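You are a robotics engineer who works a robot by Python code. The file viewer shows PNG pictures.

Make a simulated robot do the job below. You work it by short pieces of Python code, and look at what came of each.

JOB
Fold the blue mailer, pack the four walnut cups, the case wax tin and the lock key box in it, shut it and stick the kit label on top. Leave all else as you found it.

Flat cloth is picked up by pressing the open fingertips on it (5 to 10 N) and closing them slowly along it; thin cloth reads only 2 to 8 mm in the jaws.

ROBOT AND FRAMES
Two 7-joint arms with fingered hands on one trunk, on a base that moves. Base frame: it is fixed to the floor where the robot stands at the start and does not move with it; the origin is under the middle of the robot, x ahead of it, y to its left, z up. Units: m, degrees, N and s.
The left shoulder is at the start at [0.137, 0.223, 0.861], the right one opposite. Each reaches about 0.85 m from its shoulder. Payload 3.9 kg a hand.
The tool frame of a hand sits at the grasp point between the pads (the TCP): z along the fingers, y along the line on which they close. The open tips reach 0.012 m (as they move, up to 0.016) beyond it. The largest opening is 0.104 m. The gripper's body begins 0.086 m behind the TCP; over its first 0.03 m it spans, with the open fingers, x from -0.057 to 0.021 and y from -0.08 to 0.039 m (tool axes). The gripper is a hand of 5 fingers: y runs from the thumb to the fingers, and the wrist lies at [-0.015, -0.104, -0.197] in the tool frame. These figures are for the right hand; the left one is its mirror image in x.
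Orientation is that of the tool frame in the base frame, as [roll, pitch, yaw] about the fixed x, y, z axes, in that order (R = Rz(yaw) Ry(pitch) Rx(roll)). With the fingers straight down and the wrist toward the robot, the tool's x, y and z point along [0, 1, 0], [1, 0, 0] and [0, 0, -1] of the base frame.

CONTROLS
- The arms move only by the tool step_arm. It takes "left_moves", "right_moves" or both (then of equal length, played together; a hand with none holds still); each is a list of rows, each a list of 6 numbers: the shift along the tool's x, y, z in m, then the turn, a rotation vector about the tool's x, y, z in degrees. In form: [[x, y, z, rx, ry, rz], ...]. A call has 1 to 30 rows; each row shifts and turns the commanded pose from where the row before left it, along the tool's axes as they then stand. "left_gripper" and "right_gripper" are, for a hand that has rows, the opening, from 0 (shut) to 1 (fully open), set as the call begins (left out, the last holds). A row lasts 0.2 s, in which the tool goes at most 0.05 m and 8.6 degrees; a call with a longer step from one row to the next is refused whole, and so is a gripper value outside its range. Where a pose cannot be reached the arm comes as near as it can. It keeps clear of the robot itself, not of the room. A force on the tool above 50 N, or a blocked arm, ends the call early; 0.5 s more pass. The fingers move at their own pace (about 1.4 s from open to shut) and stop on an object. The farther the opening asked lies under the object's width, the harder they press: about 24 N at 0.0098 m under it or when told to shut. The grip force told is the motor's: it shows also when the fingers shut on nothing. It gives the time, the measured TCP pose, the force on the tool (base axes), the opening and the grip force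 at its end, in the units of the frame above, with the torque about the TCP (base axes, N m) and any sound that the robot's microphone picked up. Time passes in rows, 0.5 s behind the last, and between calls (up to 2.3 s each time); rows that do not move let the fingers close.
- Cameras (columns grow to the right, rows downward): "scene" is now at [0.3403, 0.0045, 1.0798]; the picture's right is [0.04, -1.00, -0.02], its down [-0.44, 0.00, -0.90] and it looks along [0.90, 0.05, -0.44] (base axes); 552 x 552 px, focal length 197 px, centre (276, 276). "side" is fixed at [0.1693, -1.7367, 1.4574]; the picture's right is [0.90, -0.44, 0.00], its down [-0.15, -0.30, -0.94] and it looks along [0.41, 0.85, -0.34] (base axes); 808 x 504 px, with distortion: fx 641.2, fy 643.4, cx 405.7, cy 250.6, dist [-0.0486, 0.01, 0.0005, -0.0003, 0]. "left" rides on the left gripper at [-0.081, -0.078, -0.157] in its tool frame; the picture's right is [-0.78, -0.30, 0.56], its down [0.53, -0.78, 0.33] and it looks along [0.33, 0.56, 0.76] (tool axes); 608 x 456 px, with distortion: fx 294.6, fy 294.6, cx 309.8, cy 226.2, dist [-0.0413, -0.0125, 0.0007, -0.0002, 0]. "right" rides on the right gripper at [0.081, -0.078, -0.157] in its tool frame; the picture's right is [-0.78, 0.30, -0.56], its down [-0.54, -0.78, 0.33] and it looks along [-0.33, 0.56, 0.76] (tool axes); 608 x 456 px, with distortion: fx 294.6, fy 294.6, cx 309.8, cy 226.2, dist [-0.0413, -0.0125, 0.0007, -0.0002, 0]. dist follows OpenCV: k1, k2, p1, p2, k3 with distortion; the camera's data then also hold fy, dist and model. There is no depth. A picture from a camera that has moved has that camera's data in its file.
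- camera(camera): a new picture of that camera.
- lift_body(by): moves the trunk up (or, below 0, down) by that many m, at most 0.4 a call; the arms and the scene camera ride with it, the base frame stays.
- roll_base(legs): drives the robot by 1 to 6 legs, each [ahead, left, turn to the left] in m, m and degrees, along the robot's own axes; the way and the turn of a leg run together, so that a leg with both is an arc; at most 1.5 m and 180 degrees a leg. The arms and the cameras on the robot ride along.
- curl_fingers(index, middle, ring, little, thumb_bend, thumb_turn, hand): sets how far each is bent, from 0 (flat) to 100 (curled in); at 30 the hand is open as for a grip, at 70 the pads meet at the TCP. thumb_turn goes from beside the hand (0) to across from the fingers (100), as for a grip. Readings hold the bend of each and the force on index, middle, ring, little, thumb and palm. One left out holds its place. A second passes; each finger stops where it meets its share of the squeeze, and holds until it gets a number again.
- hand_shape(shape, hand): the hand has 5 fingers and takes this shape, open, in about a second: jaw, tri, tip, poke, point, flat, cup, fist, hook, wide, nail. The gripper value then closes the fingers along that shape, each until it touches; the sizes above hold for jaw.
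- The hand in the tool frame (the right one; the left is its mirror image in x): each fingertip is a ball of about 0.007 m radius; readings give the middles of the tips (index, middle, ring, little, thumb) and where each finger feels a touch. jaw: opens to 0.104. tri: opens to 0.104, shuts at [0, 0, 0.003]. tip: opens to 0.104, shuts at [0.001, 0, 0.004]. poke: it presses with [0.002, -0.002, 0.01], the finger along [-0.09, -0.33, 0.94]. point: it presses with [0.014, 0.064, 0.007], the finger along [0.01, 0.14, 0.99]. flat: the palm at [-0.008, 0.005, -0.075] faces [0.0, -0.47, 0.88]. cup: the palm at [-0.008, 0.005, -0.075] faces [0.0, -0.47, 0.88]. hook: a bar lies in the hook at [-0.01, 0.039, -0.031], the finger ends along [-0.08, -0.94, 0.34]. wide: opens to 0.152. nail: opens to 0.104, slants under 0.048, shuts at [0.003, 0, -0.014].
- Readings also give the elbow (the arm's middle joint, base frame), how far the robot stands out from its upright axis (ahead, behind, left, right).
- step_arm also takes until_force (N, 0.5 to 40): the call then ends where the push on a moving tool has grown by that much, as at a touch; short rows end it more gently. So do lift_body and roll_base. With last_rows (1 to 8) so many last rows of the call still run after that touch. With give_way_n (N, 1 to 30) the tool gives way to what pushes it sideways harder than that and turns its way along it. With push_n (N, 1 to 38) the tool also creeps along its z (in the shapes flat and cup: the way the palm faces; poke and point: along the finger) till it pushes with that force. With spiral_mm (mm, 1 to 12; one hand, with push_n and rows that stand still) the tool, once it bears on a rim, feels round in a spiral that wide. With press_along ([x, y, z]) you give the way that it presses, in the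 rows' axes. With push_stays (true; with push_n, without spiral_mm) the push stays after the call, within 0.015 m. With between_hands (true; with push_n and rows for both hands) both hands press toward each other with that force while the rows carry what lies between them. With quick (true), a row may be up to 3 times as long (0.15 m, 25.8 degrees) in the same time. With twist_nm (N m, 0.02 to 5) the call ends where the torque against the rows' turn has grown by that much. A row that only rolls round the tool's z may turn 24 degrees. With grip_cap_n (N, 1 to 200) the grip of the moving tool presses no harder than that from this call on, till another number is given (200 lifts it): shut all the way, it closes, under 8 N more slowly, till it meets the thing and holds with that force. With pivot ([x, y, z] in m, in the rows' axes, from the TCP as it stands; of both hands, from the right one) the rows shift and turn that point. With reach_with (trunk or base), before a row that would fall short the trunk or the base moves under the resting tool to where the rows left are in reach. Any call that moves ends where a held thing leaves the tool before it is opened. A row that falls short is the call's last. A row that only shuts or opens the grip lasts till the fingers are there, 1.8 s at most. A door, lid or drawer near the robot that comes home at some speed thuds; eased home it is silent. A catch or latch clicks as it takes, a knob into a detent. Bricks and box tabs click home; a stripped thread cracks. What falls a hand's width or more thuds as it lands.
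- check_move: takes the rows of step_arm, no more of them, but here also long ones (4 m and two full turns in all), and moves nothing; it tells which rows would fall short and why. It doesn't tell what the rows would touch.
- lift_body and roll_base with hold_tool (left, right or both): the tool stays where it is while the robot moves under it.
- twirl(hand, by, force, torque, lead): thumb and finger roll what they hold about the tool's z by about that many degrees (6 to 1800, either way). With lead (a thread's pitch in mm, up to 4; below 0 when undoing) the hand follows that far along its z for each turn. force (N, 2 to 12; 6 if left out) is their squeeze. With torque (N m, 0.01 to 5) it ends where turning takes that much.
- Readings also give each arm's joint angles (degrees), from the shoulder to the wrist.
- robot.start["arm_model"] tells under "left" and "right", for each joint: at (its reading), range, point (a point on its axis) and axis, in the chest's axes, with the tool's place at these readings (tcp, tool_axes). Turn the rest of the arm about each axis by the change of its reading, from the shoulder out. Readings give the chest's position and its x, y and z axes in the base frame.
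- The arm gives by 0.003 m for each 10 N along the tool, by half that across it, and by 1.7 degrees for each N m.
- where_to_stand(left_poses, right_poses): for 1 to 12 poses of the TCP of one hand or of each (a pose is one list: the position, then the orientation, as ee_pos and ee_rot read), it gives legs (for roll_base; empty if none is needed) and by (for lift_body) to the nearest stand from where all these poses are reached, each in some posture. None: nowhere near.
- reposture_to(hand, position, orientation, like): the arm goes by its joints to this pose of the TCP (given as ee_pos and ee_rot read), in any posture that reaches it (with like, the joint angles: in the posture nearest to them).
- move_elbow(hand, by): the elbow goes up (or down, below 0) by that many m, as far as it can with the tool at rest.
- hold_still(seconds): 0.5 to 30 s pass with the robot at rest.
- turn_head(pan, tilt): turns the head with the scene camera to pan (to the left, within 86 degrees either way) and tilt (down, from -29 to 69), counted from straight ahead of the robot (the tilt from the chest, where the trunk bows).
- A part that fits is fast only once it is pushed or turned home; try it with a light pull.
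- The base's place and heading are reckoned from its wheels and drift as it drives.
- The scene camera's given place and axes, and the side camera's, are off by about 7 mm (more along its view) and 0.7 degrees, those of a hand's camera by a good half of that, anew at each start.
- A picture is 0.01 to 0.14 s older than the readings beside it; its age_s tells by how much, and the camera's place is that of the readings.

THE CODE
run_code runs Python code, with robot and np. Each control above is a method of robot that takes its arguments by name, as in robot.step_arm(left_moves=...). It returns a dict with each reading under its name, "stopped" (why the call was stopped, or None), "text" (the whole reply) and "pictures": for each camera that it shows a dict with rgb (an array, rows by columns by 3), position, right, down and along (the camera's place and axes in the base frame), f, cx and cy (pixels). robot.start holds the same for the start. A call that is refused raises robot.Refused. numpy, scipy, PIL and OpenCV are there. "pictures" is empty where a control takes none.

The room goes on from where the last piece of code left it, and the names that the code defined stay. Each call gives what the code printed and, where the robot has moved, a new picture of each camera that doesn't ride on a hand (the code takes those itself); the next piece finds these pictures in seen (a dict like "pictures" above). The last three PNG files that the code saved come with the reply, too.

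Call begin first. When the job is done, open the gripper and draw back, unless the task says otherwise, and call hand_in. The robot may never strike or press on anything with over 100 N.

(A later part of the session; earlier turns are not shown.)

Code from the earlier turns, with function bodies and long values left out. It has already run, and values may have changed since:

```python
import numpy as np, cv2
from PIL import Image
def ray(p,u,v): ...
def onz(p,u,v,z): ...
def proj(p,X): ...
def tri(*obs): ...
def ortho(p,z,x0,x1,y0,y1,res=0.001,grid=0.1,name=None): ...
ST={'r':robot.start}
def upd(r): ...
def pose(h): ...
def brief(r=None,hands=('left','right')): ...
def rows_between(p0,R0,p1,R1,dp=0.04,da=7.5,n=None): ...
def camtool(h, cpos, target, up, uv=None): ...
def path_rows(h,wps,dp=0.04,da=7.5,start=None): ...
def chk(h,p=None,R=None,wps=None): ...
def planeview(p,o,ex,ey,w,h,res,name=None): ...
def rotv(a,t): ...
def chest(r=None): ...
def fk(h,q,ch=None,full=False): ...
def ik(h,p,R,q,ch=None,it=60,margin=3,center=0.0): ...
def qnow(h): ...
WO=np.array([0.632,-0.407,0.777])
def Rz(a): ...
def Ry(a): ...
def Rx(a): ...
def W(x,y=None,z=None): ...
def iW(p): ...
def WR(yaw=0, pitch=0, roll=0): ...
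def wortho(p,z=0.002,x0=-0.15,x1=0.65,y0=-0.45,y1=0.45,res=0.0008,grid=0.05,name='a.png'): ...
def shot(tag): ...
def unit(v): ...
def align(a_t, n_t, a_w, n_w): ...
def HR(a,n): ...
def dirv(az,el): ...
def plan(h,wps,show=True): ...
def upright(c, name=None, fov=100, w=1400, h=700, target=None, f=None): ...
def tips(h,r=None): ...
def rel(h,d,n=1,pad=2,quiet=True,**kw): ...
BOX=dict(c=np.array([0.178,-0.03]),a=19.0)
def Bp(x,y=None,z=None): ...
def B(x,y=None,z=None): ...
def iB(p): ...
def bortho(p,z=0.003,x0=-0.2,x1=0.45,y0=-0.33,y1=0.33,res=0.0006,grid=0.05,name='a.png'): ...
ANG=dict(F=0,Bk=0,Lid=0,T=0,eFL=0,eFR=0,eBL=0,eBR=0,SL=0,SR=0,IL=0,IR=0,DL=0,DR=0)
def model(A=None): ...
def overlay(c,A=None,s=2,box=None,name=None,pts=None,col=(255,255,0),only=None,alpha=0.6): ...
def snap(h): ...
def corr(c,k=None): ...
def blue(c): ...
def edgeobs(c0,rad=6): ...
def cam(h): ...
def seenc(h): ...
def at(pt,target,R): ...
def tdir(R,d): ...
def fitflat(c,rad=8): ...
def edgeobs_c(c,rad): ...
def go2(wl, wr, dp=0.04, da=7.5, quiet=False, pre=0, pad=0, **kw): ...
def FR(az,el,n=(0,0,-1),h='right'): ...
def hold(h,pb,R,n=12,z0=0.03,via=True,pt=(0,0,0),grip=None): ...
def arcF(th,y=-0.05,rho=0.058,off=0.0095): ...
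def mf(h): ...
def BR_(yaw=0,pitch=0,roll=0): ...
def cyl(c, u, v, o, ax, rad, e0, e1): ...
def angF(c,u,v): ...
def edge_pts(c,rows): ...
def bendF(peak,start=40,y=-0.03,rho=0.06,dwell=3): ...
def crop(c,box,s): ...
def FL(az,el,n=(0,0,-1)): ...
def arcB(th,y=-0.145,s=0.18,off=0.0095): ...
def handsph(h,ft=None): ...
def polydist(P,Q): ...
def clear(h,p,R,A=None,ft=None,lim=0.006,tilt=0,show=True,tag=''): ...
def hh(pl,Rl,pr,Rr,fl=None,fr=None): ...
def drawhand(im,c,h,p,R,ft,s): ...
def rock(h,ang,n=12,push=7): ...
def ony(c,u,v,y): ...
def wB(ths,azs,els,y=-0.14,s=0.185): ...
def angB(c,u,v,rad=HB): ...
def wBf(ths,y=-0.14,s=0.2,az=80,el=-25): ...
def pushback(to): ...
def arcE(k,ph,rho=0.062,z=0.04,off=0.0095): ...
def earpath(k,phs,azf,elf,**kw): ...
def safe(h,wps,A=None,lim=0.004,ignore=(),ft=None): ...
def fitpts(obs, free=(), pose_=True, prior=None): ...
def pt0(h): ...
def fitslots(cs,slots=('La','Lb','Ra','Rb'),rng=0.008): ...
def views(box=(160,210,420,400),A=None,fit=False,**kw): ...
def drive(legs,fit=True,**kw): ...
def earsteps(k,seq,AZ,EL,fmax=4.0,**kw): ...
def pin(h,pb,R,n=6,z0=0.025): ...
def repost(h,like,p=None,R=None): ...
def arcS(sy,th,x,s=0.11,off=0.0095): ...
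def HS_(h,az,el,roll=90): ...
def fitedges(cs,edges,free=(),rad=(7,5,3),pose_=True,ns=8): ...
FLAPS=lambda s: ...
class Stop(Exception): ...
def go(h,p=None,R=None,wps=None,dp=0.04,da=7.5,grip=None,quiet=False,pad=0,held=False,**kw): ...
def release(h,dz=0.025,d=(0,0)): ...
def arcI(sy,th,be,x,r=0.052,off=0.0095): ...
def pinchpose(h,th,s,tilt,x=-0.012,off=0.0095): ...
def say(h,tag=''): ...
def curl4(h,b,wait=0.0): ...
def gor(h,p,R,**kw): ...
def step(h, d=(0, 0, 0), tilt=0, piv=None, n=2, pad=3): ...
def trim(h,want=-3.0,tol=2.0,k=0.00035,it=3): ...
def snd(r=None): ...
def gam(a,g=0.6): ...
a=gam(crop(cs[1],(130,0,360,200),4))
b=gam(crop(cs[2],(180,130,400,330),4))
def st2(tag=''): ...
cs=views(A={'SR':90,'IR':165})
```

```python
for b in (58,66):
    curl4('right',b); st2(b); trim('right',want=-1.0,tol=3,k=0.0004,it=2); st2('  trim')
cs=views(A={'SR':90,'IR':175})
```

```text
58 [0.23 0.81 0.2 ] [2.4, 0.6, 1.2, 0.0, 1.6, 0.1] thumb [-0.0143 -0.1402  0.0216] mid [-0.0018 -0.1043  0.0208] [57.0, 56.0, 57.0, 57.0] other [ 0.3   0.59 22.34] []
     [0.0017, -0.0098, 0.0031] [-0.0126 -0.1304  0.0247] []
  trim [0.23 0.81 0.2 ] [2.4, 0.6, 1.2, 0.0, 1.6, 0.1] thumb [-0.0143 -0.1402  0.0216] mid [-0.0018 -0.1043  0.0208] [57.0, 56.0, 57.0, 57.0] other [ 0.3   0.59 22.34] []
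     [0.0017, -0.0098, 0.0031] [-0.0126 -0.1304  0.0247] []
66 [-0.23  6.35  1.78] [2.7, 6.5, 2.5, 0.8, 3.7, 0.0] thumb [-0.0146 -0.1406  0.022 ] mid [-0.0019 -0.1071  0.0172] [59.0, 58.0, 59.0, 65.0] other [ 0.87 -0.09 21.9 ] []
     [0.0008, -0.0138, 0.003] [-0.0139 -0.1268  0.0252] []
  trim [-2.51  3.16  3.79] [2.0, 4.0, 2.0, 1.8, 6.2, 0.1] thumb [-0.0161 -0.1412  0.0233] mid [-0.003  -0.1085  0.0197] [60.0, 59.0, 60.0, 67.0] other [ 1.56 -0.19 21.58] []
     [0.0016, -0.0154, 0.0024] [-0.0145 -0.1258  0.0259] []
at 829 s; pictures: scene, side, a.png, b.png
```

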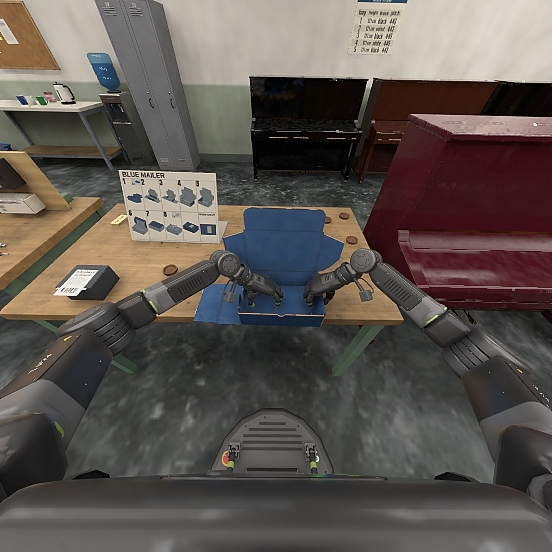

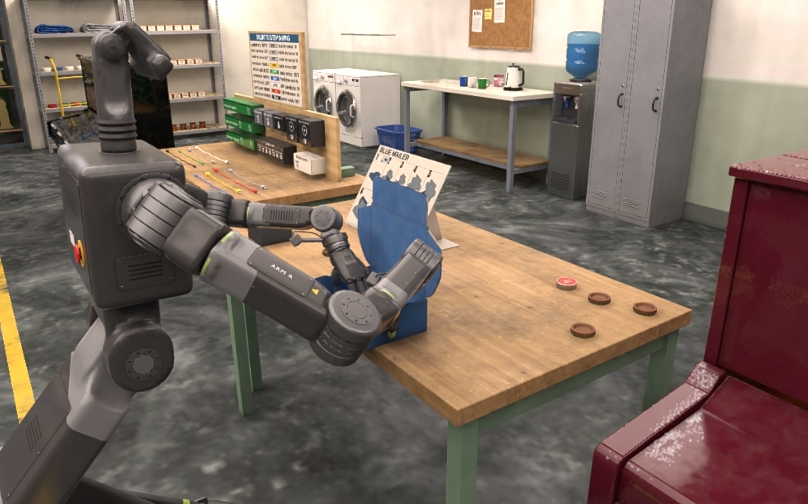

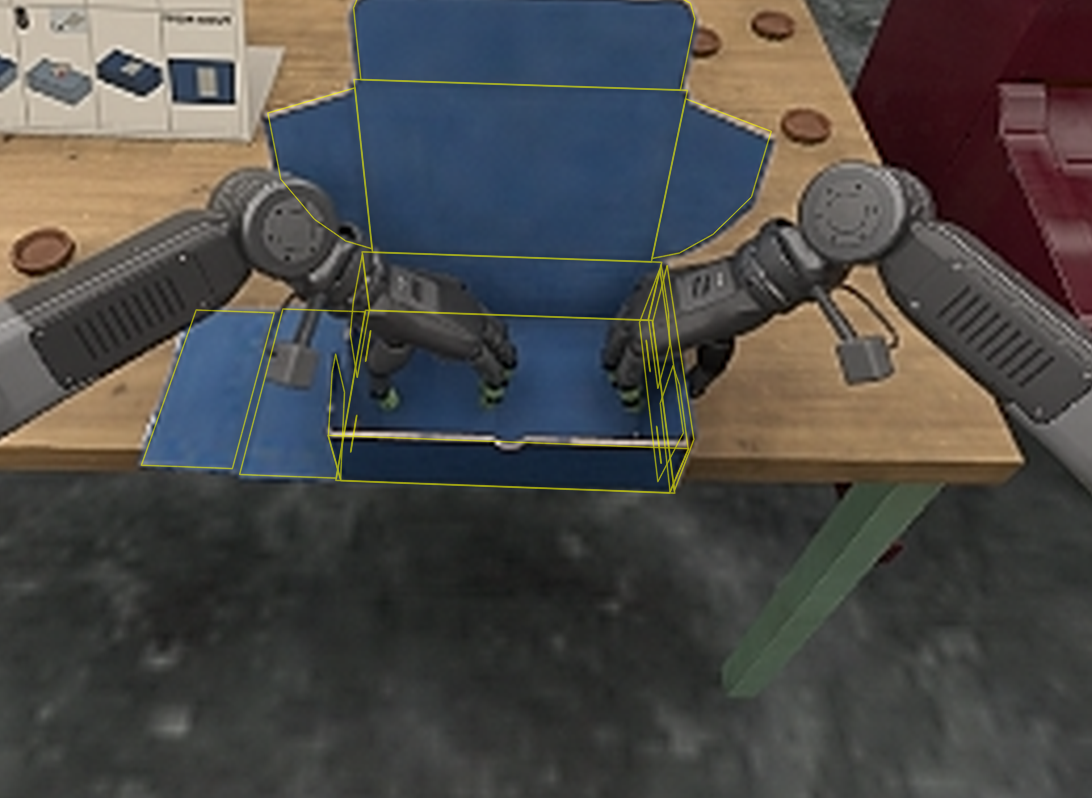

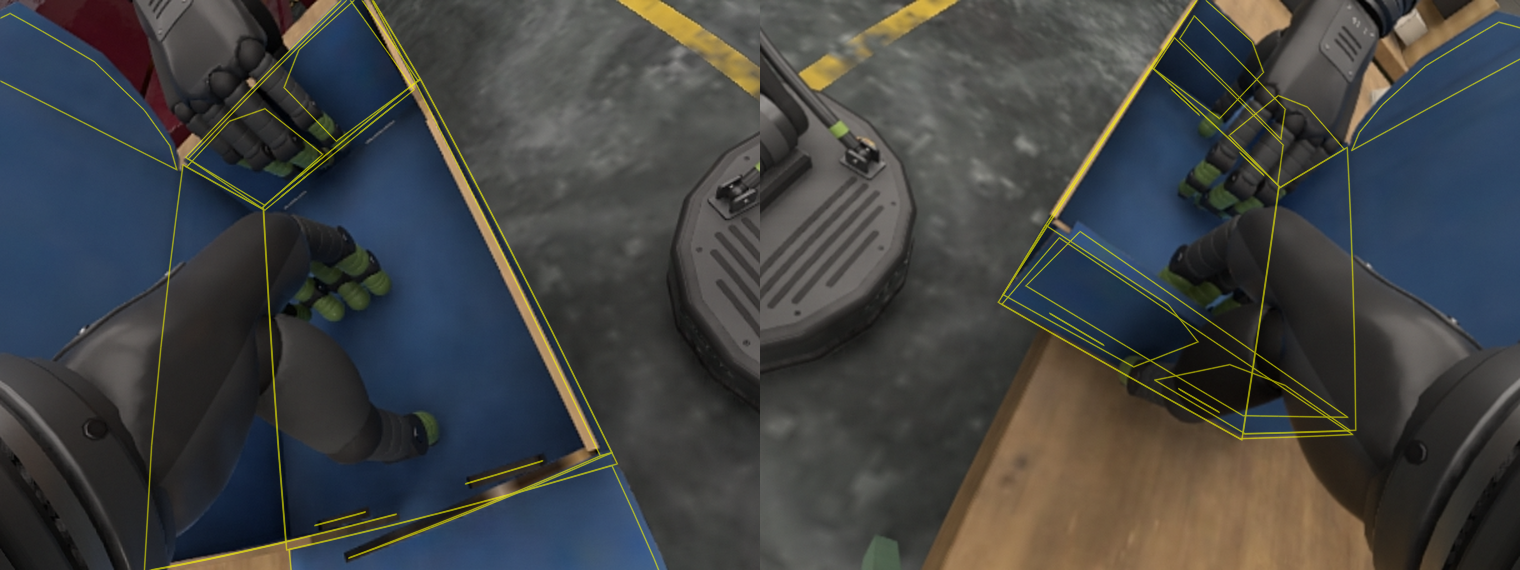

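```python
step('right',(0.001,0,0.0015),0,n=1)
r=upd(robot.step_arm(right_moves=[[0.0]*6]*8,right_gripper=0.0)); st2('shut'); print(r['right_grip_width'],r['right_finger_force'],r['right_shape'])
r=upd(robot.hold_still(seconds=1.5)); st2('wait'); print(r['right_grip_width'],r['right_finger_force'])
cs=views(A={'SR':90,'IR':175})
```

```text
shut [-1.94 -1.03 -1.61] [8.2, 5.3, 3.0, 2.2, 21.3, 0.0] thumb [-0.0131 -0.1395  0.0239] mid [-0.0006 -0.1201  0.0218] [69.0, 69.0, 69.0, 70.0] other [ 0.4   1.2  22.27] ['heard: click, click']
     [0.0012, -0.0105, 0.001] [-0.0119 -0.129   0.0249] ['heard: click, click']
0.0051 24.1 jaw
wait [-1.9  -2.22 -2.  ] [8.0, 5.6, 3.8, 2.2, 22.2, 0.0] thumb [-0.0131 -0.1393  0.0239] mid [-0.001  -0.1199  0.0201] [69.0, 69.0, 69.0, 70.0] other [ 0.13  2.94 22.88] []
     [0.0012, -0.0105, 0.001] [-0.012  -0.1288  0.0249] []
0.0048 24.0
at 834 s; pictures: scene, side, a.png, b.png
```

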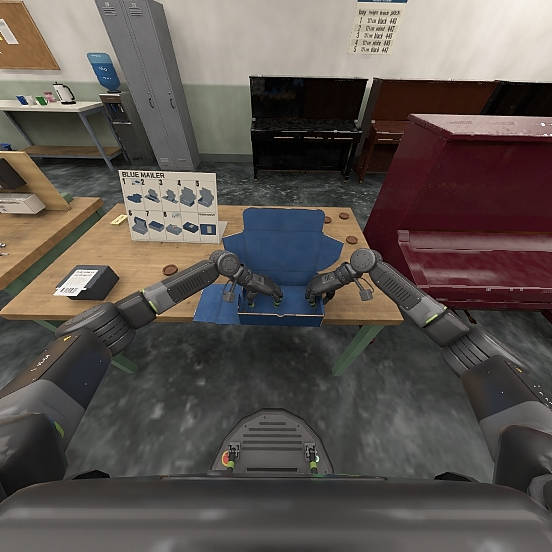

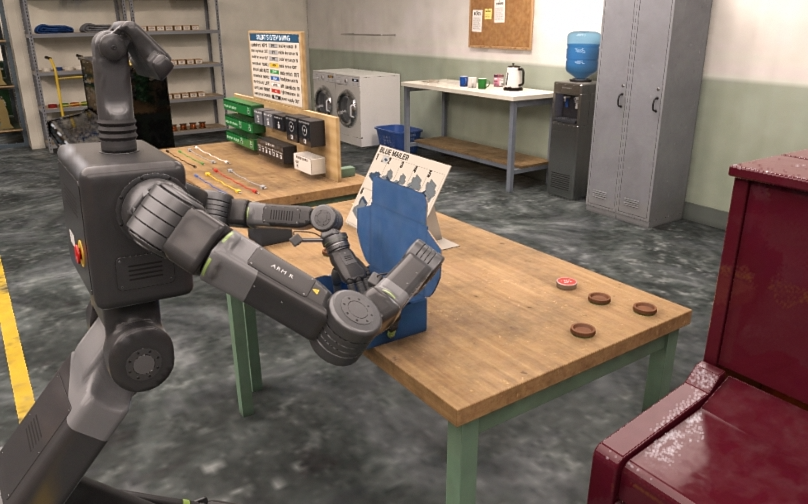

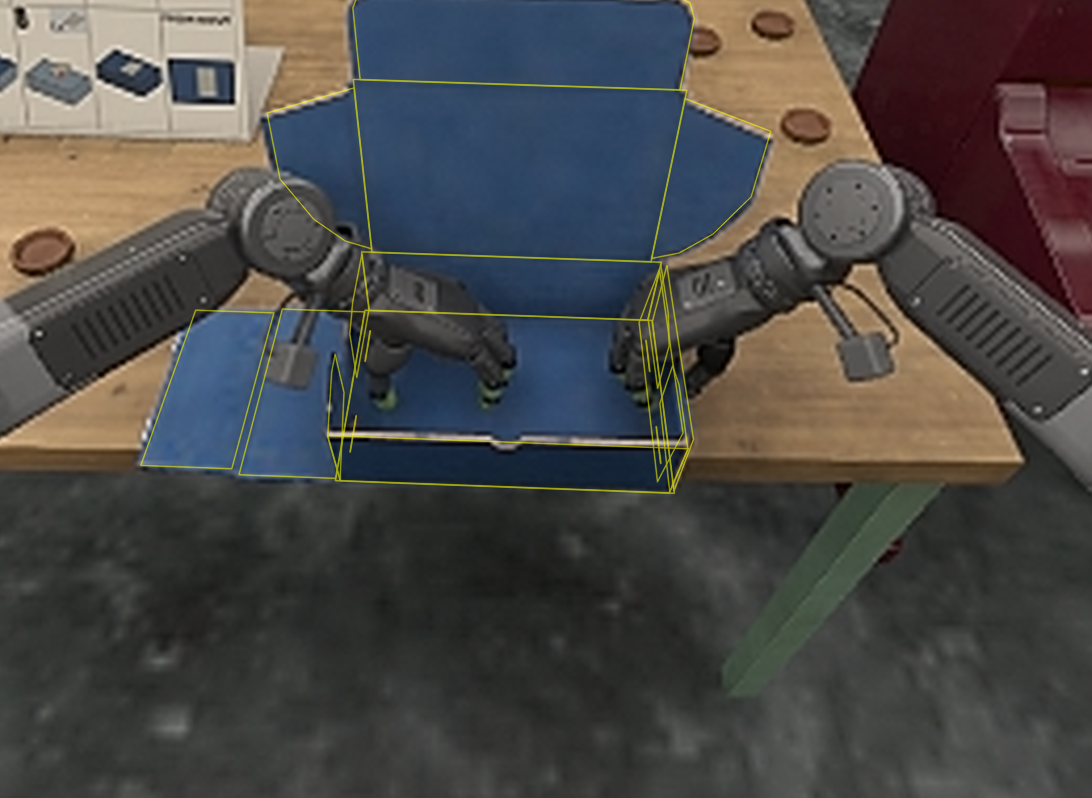

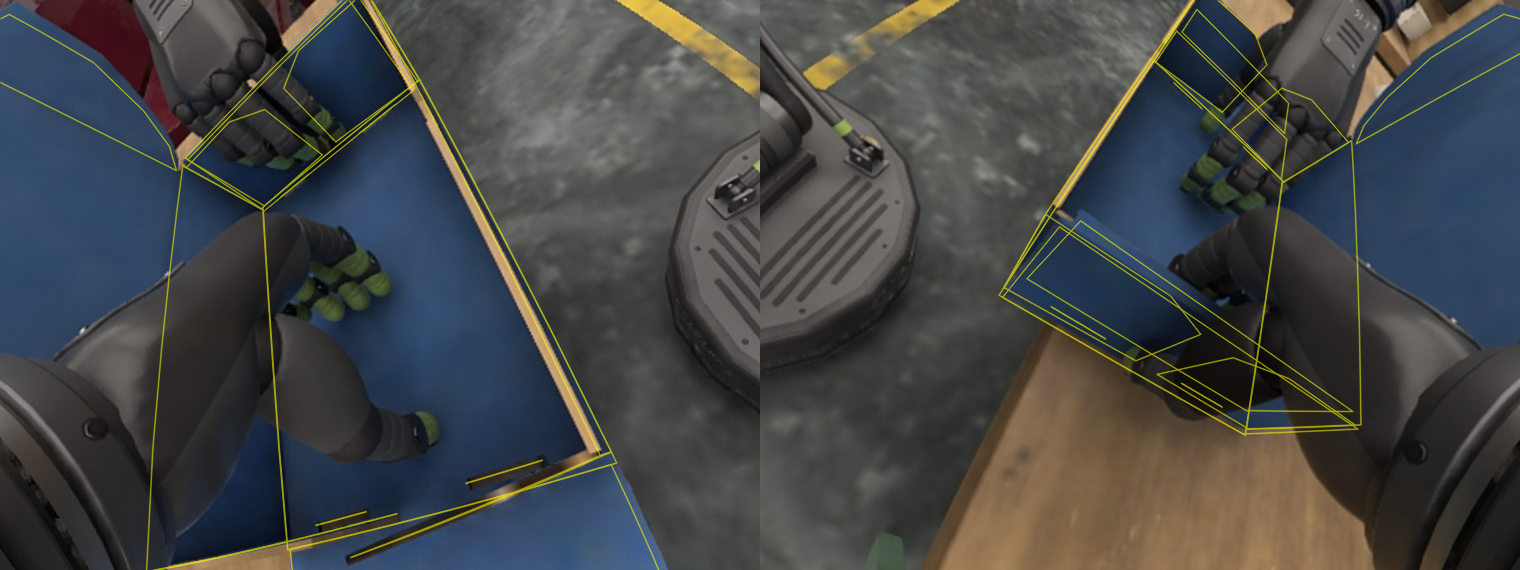

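```python
ANG.update(SR=90,IR=180,F=88,eFR=90,eBR=90)
release('left',0.03)
go('left',B(-0.02,0.06,0.15),pose('left')[1],quiet=True)
say('right')
p,R=pose('right')
r=upd(robot.step_arm(right_moves=rows_between(p,R,p,Rz(2.6)@R,n=5)+[[0.0]*6]*2)); say('right'); print(snd())
piv=iW(p)[:2]; BOX['c']=piv+(Rz(2.6)@np.r_[BOX['c']-piv,0])[:2]; BOX['a']+=2.6
r=upd(robot.step_arm(right_moves=[[0.0]*6]*5,right_gripper=0.4)); print(snd())
go('right',B(-0.015,-0.128,0.14),pose('right')[1],dp=0.02,quiet=True)
cs=views()
fitedges(cs,[('IL',0,1),('SL',0,1),('IL',1,2),('IL',2,3),('SL',2,3),('F',0,3),('F',1,2),('SR',0,3)],free=('F',))
cs=views()
```

```text
[ 1.01 -0.66  0.1 ] [10.5, 6.1, 2.1, 1.1, 20.0, 0.0] thumb [-0.0125 -0.1355  0.0215] mid [ 0.0015 -0.119   0.0215] [67.0, 69.0, 70.0, 71.0] other [-0.96  0.35 -0.3 ] []
 [ 0.1  -0.   -0.44] [11.3, 7.2, 1.4, 0.1, 20.0, 0.1] thumb [-0.0136 -0.1365  0.0238] mid [-0.0024 -0.1187  0.0235] [67.0, 70.0, 71.0, 71.0] other [-0.2  -0.03  0.13] []
[]
[]
edges {'c': array([ 0.0475, -0.0218]), 'a': 3.0589422133812403} {'F': 89.8} 12 0.85
at 842 s; pictures: scene, side, a.png, b.png
```

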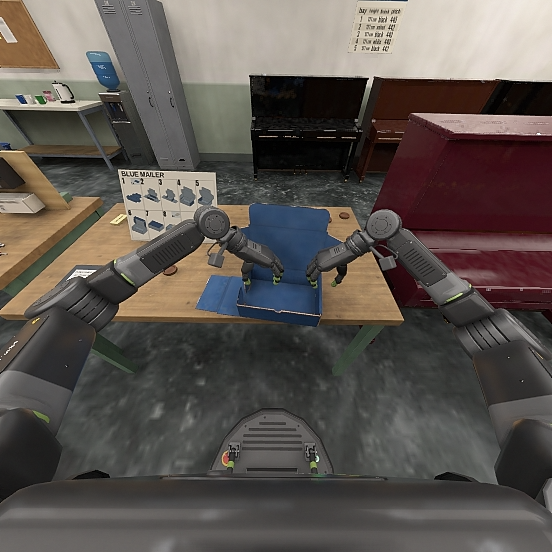

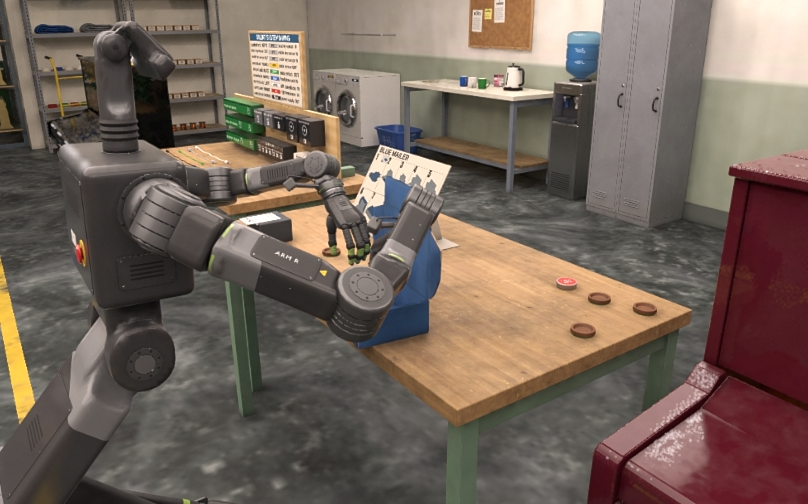

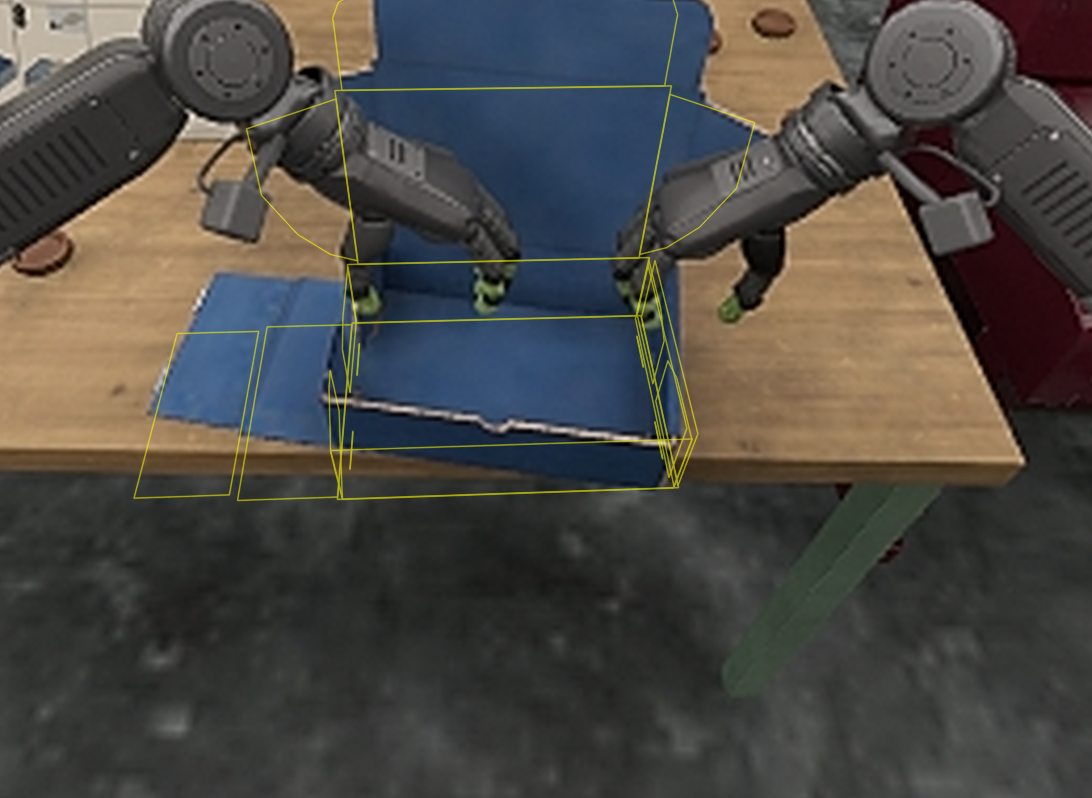

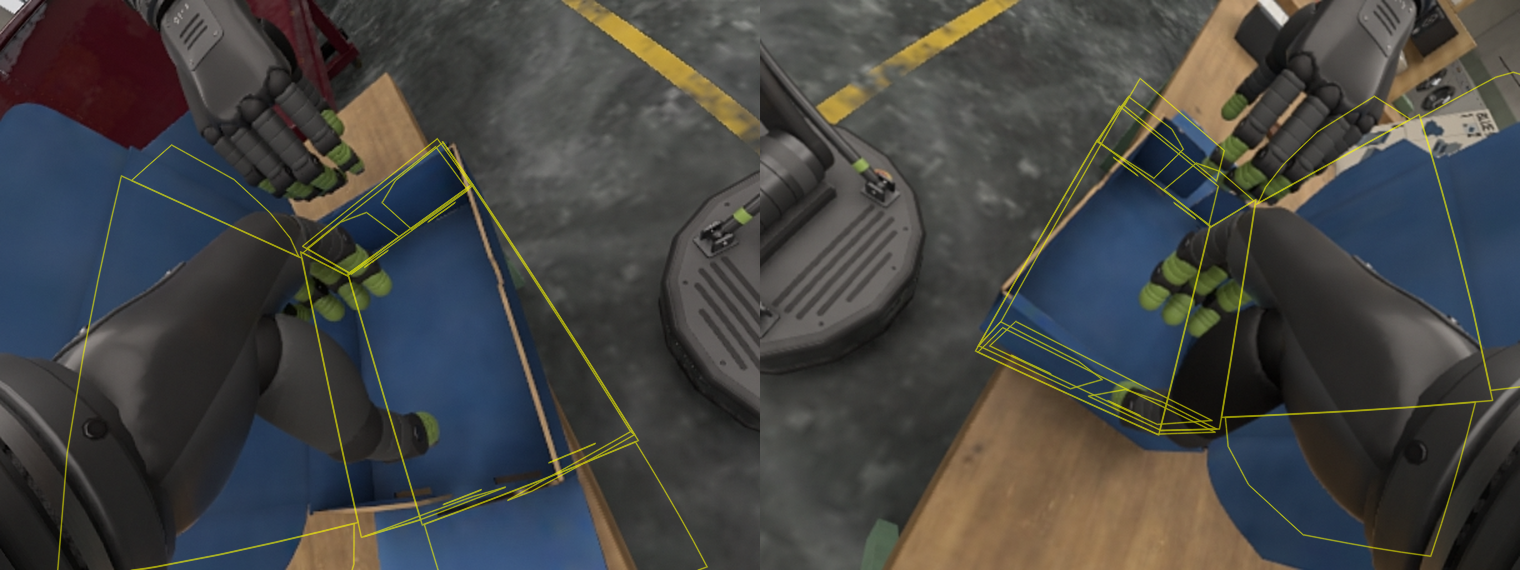

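```python
BOX.update(c=np.array([0.068,-0.022]),a=-8.5)
sc=cs[0]
def s2(u,v): return (160+(u+.5)/4.2-.5,210+(v+.5)/4.2-.5)
fitedges(cs,[('IL',0,1),('SL',0,1),('IL',1,2),('IL',2,3),('SL',2,3),('F',0,3),('SR',0,3),('SR',0,1),('T',0,1),('T',6,7)],free=(),rad=(12,8,5,3))
cs=views()
```

```text
edges {'c': array([ 0.062 , -0.0225]), 'a': -9.228522995894119} {} 87 0.63
at 842 s; pictures: a.png, b.png
```

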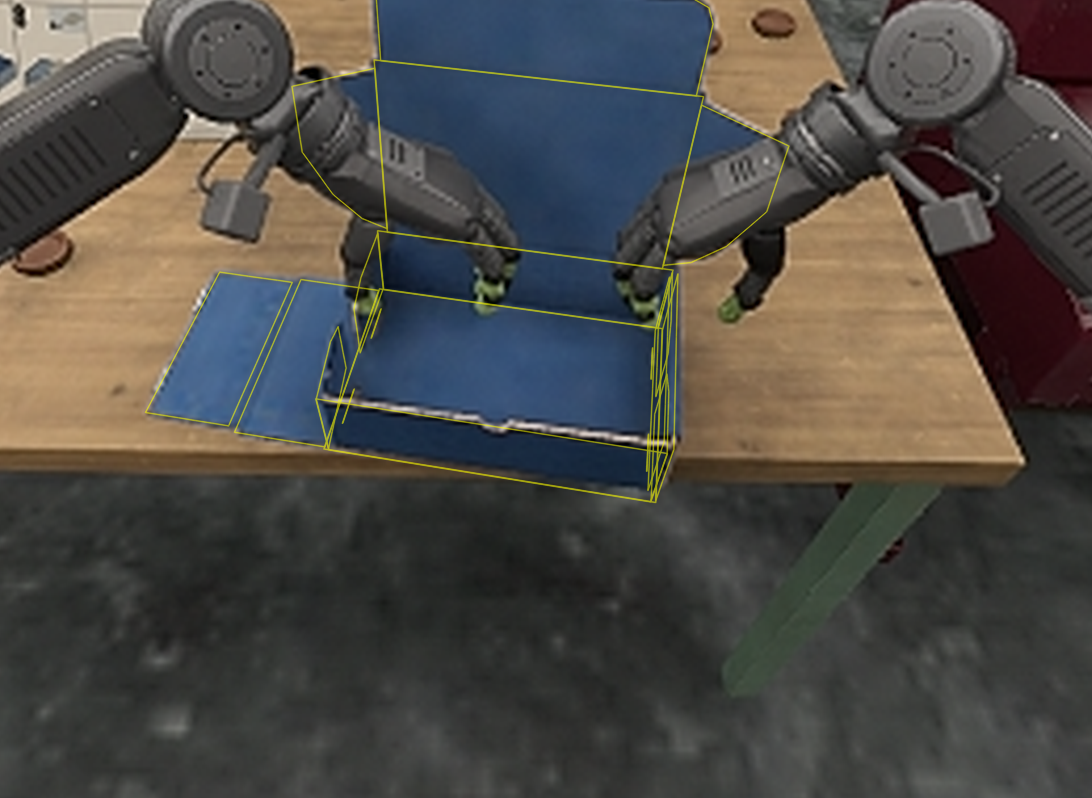

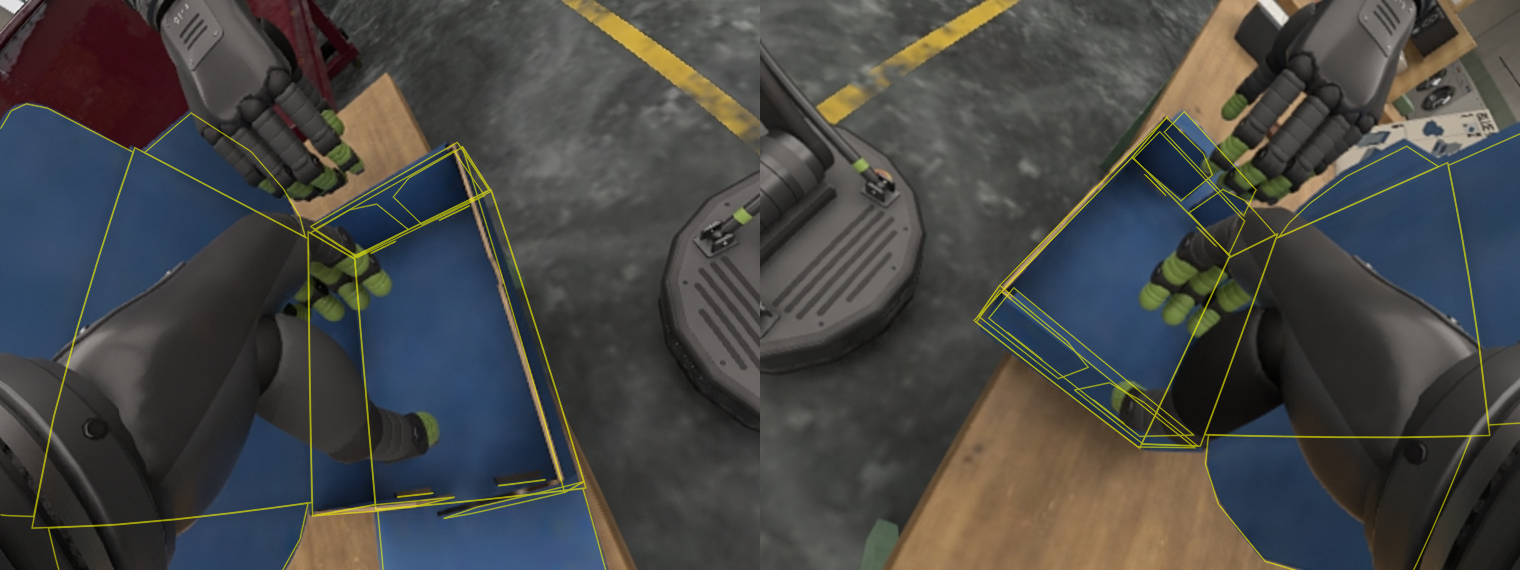

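```python
BOX.update(c=np.array([0.064,-0.0225]),a=-8.8)
# left hand out of the way, to the front left
Rl=WR(-70); go('left',W(0.0,0.2,0.17),Rl,quiet=True)
Rg=BR_(94)
go('right',wps=[(B(-0.015,-0.130,0.13),Rg),(B(-0.015,-0.130,0.04),Rg)],dp=0.02,quiet=True); say('right')
r=upd(robot.step_arm(right_moves=[[0.0]*6]*8,right_gripper=0.0,grip_cap_n=10)); say('right')
ED=[('IL',0,1),('SL',0,1),('IL',1,2),('IL',2,3),('SL',2,3),('F',0,3),('T',0,1),('T',6,7),('DR',4,5),('DL',4,5)]
cs=[cam('scene'),cam('left'),cam('right')]
fitedges(cs,ED,rad=(12,8,5,3))
cs=views()
```

```text
[-0.15  0.33  0.  ] [0.0, 0.0, 0.1, 0.0, 0.0, 0.0] thumb [-0.0116 -0.1597  0.0371] mid [-0.0041 -0.1023  0.0351] [54.0, 54.0, 54.0, 54.0] other [-0.21  0.64  0.7 ] []
 [-0.22  0.08  0.42] [4.8, 2.5, 2.1, 0.5, 9.3, 0.1] thumb [-0.0126 -0.143   0.0356] mid [-0.0029 -0.1225  0.0348] [70.0, 70.0, 70.0, 71.0] other [-0.04  0.03  0.13] []
edges {'c': array([ 0.0705, -0.031 ]), 'a': -7.486792032360211} {} 120 0.91
at 850 s; pictures: scene, side, a.png, b.png
```

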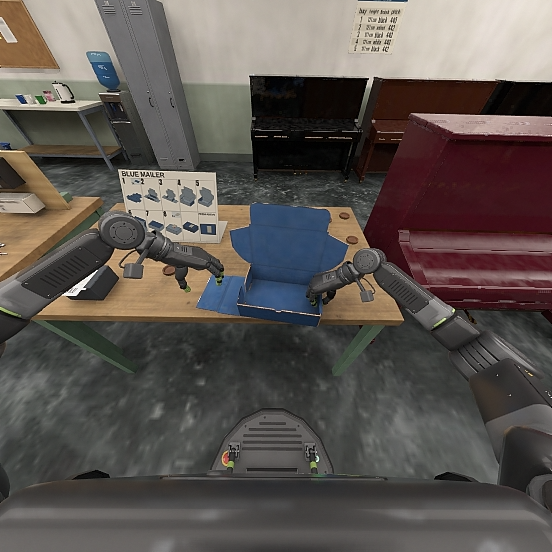

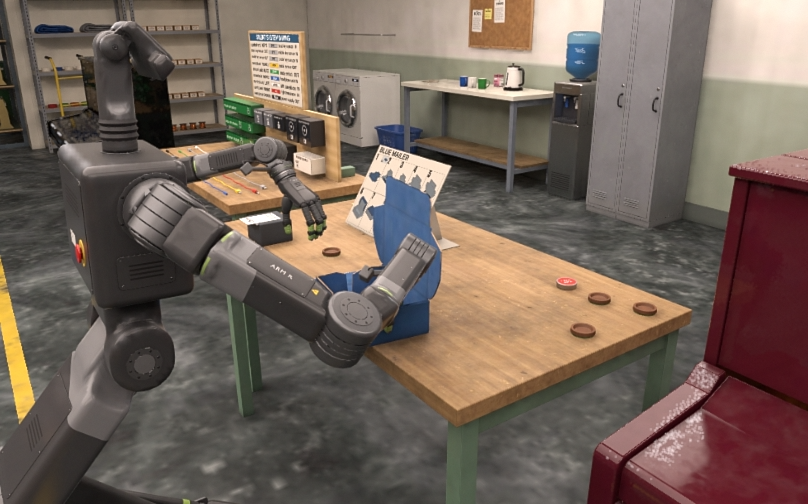

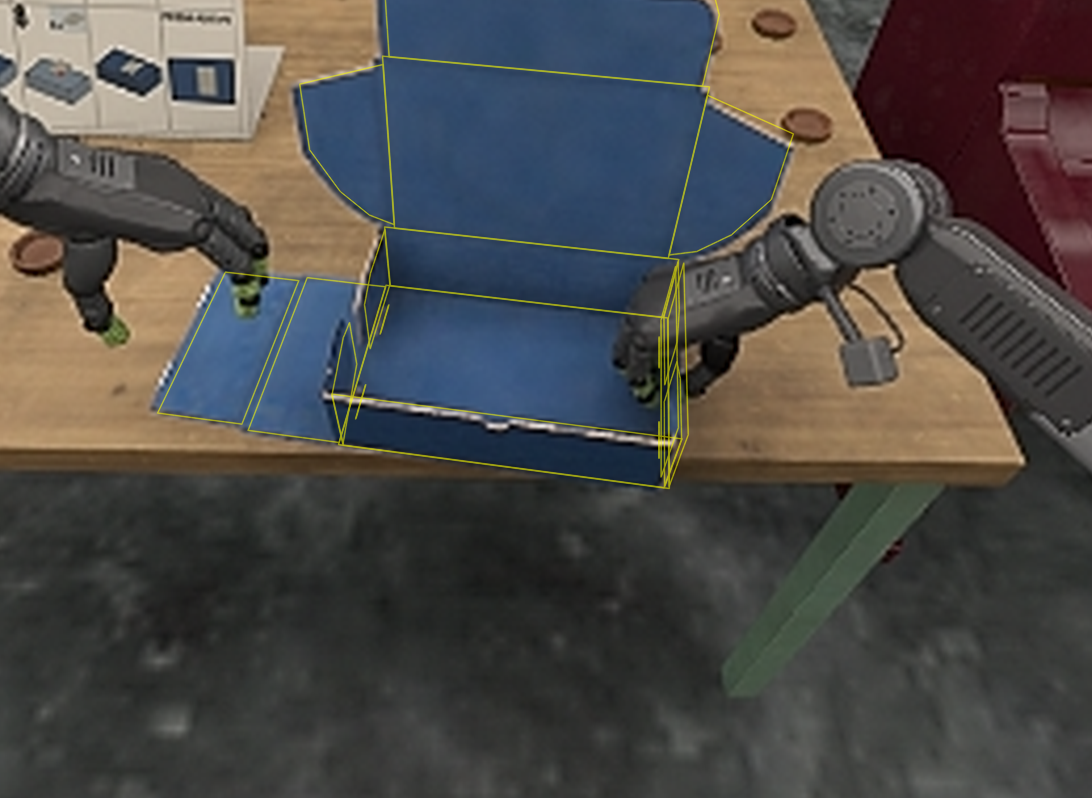

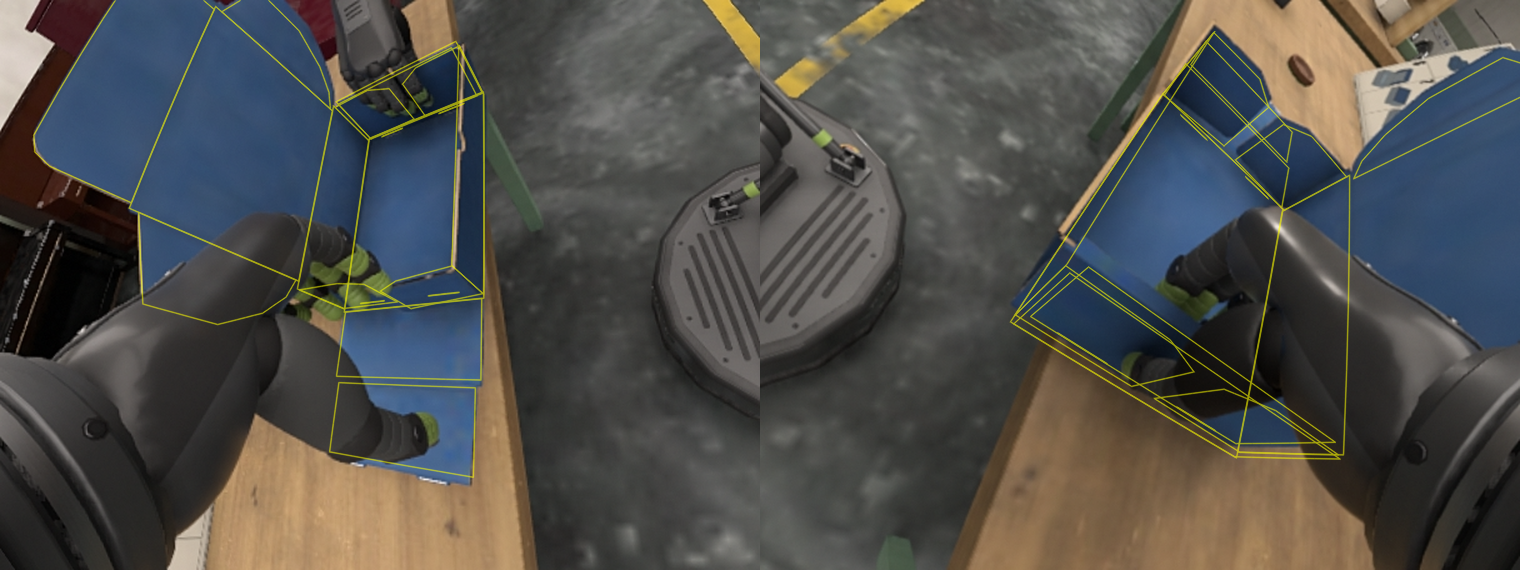

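```python
def movebox(h,c1,a1,dz=0.0,**kw):
    p,R=pose(h); da=a1-BOX['a']; q=iW(p); q1=np.r_[c1,0]+Rz(da)@(q-np.r_[BOX['c'],0])+[0,0,dz]
    r=gor(h,W(q1),Rz(da)@R,dp=0.008,da=2.0,quiet=True,pad=2,**kw); BOX.update(c=np.array(c1,float),a=a1); say(h)
BOX.update(c=np.array([0.068,-0.024]),a=-7.8)
movebox('right',(0.062,-0.02),3.0)
cs=[cam('scene'),cam('left'),cam('right')]
fitedges(cs[:2],ED,rad=(10,6,4,3))
cs=views()
```

```text
[-0.1  -0.34  0.43] [5.9, 1.8, 0.6, 0.1, 8.8, 0.1] thumb [-0.0219 -0.1417  0.0385] mid [-0.0106 -0.1233  0.0369] [69.0, 70.0, 71.0, 71.0] other [-0.46  0.2  -0.06] []
edges {'c': array([ 0.0743, -0.0239]), 'a': -6.064536048723602} {} 117 0.82
at 852 s; pictures: scene, side, a.png, b.png
```

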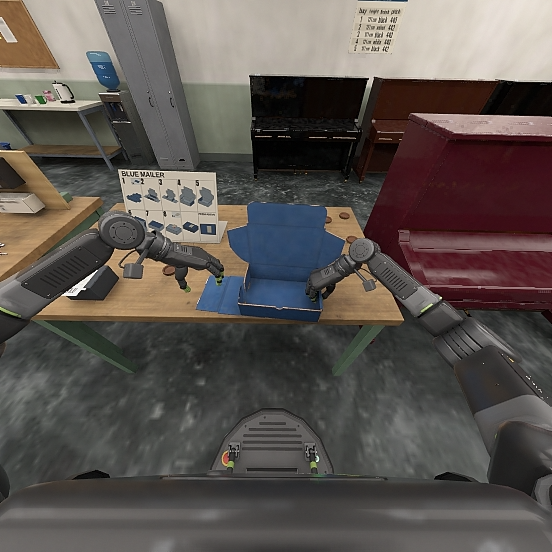

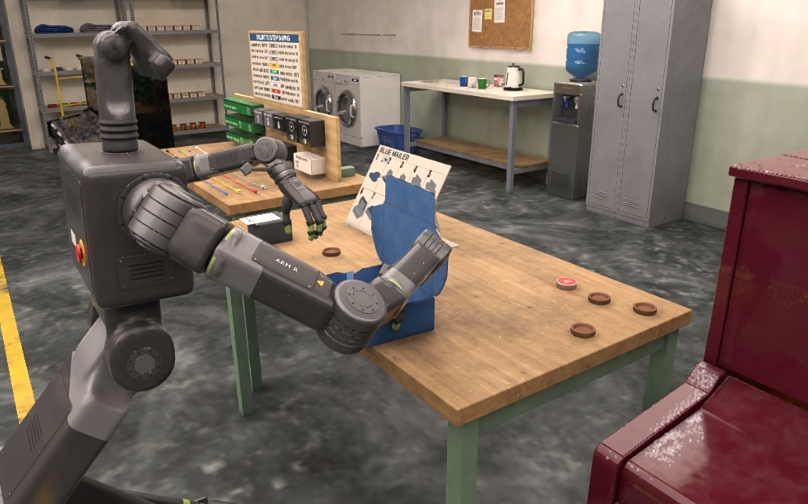

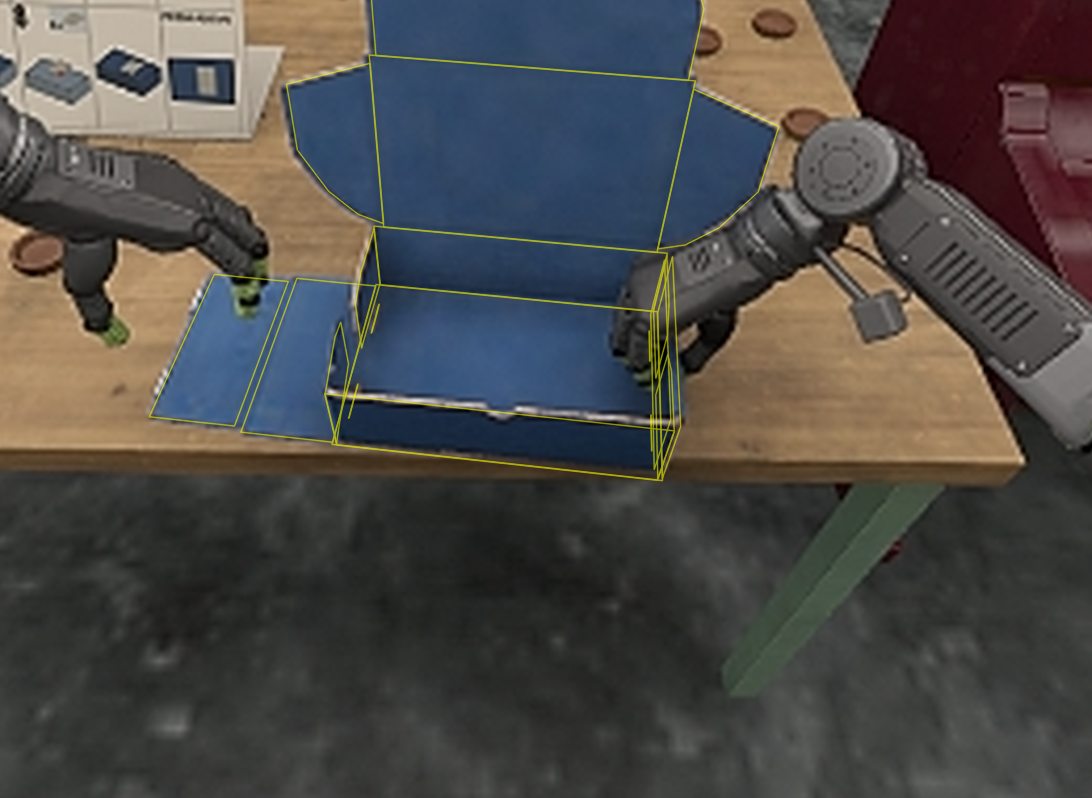

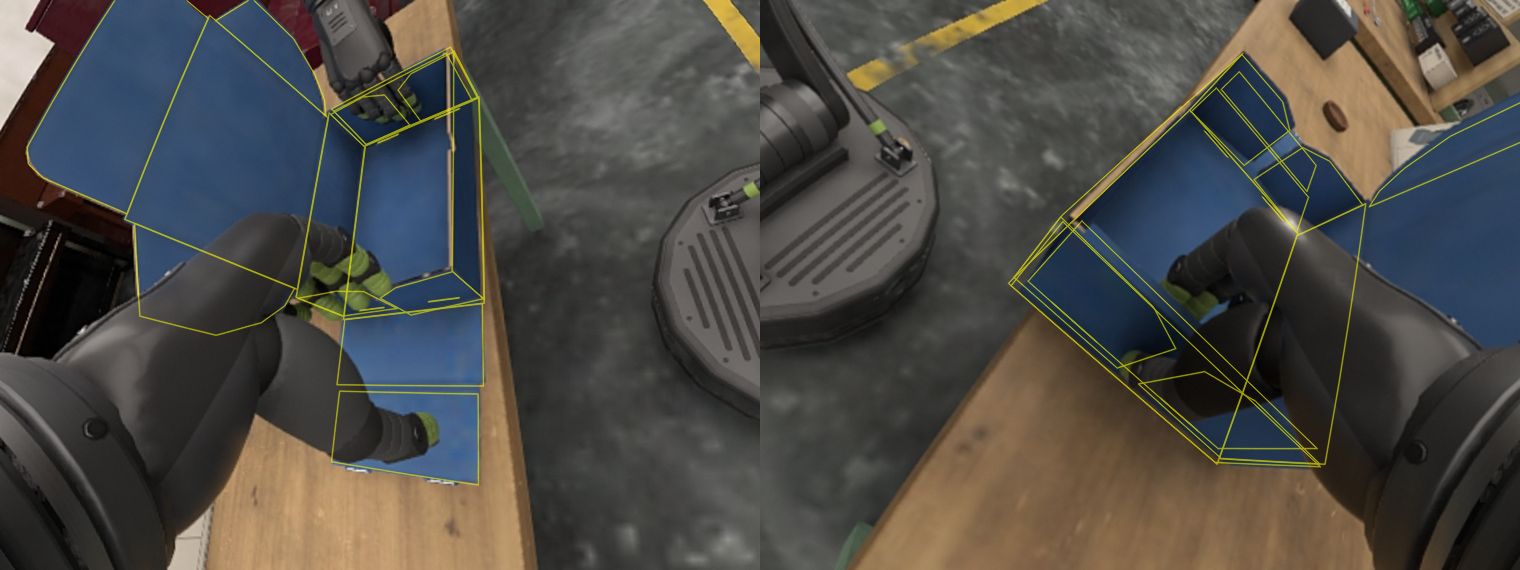

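```python
Rl=WR(-86)
w=[(B(-0.025,0.055,0.14),Rl),(B(-0.03,0.055,0.025),Rl)]
print(safe('left',w)); go('left',wps=w,dp=0.02,quiet=True)
c1=np.array([0.056,-0.021]); a1=2.0
tg=np.r_[c1,0]+Rz(a1)@[-0.0765,0.055,0.025]
p0=iW(pose('left')[0])
for f in (0.5,0.75,1.0):
    gor('left',W(p0+(tg-p0)*f),Rl,dp=0.005,quiet=True,pad=2); print(mf('left'),ST['r']['left_finger forces'],mf('right'))
BOX.update(c=c1,a=a1)
cs=[cam('scene'),cam('left'),cam('right')]
fitedges(cs[:2],ED,rad=(10,6,4,3))
cs=views()
```

```text
True
[-0.13 -0.12 -0.01] [0.0, 0.1, 0.0, 0.0, 0.0, 0.0] [ 0.29 -0.13  0.62]
[ 0.39 -0.38 -0.06] [0.0, 0.1, 0.0, 0.0, 0.3, 0.0] [-0.19  0.07  0.7 ]
[ 2.07 -0.69  0.15] [2.0, 0.0, 0.1, 0.0, 0.0, 0.0] [-2.21  1.03  0.47]
edges {'c': array([ 0.0577, -0.0229]), 'a': 4.447268380087222} {} 39 1.13
at 860 s; pictures: scene, side, a.png, b.png
```

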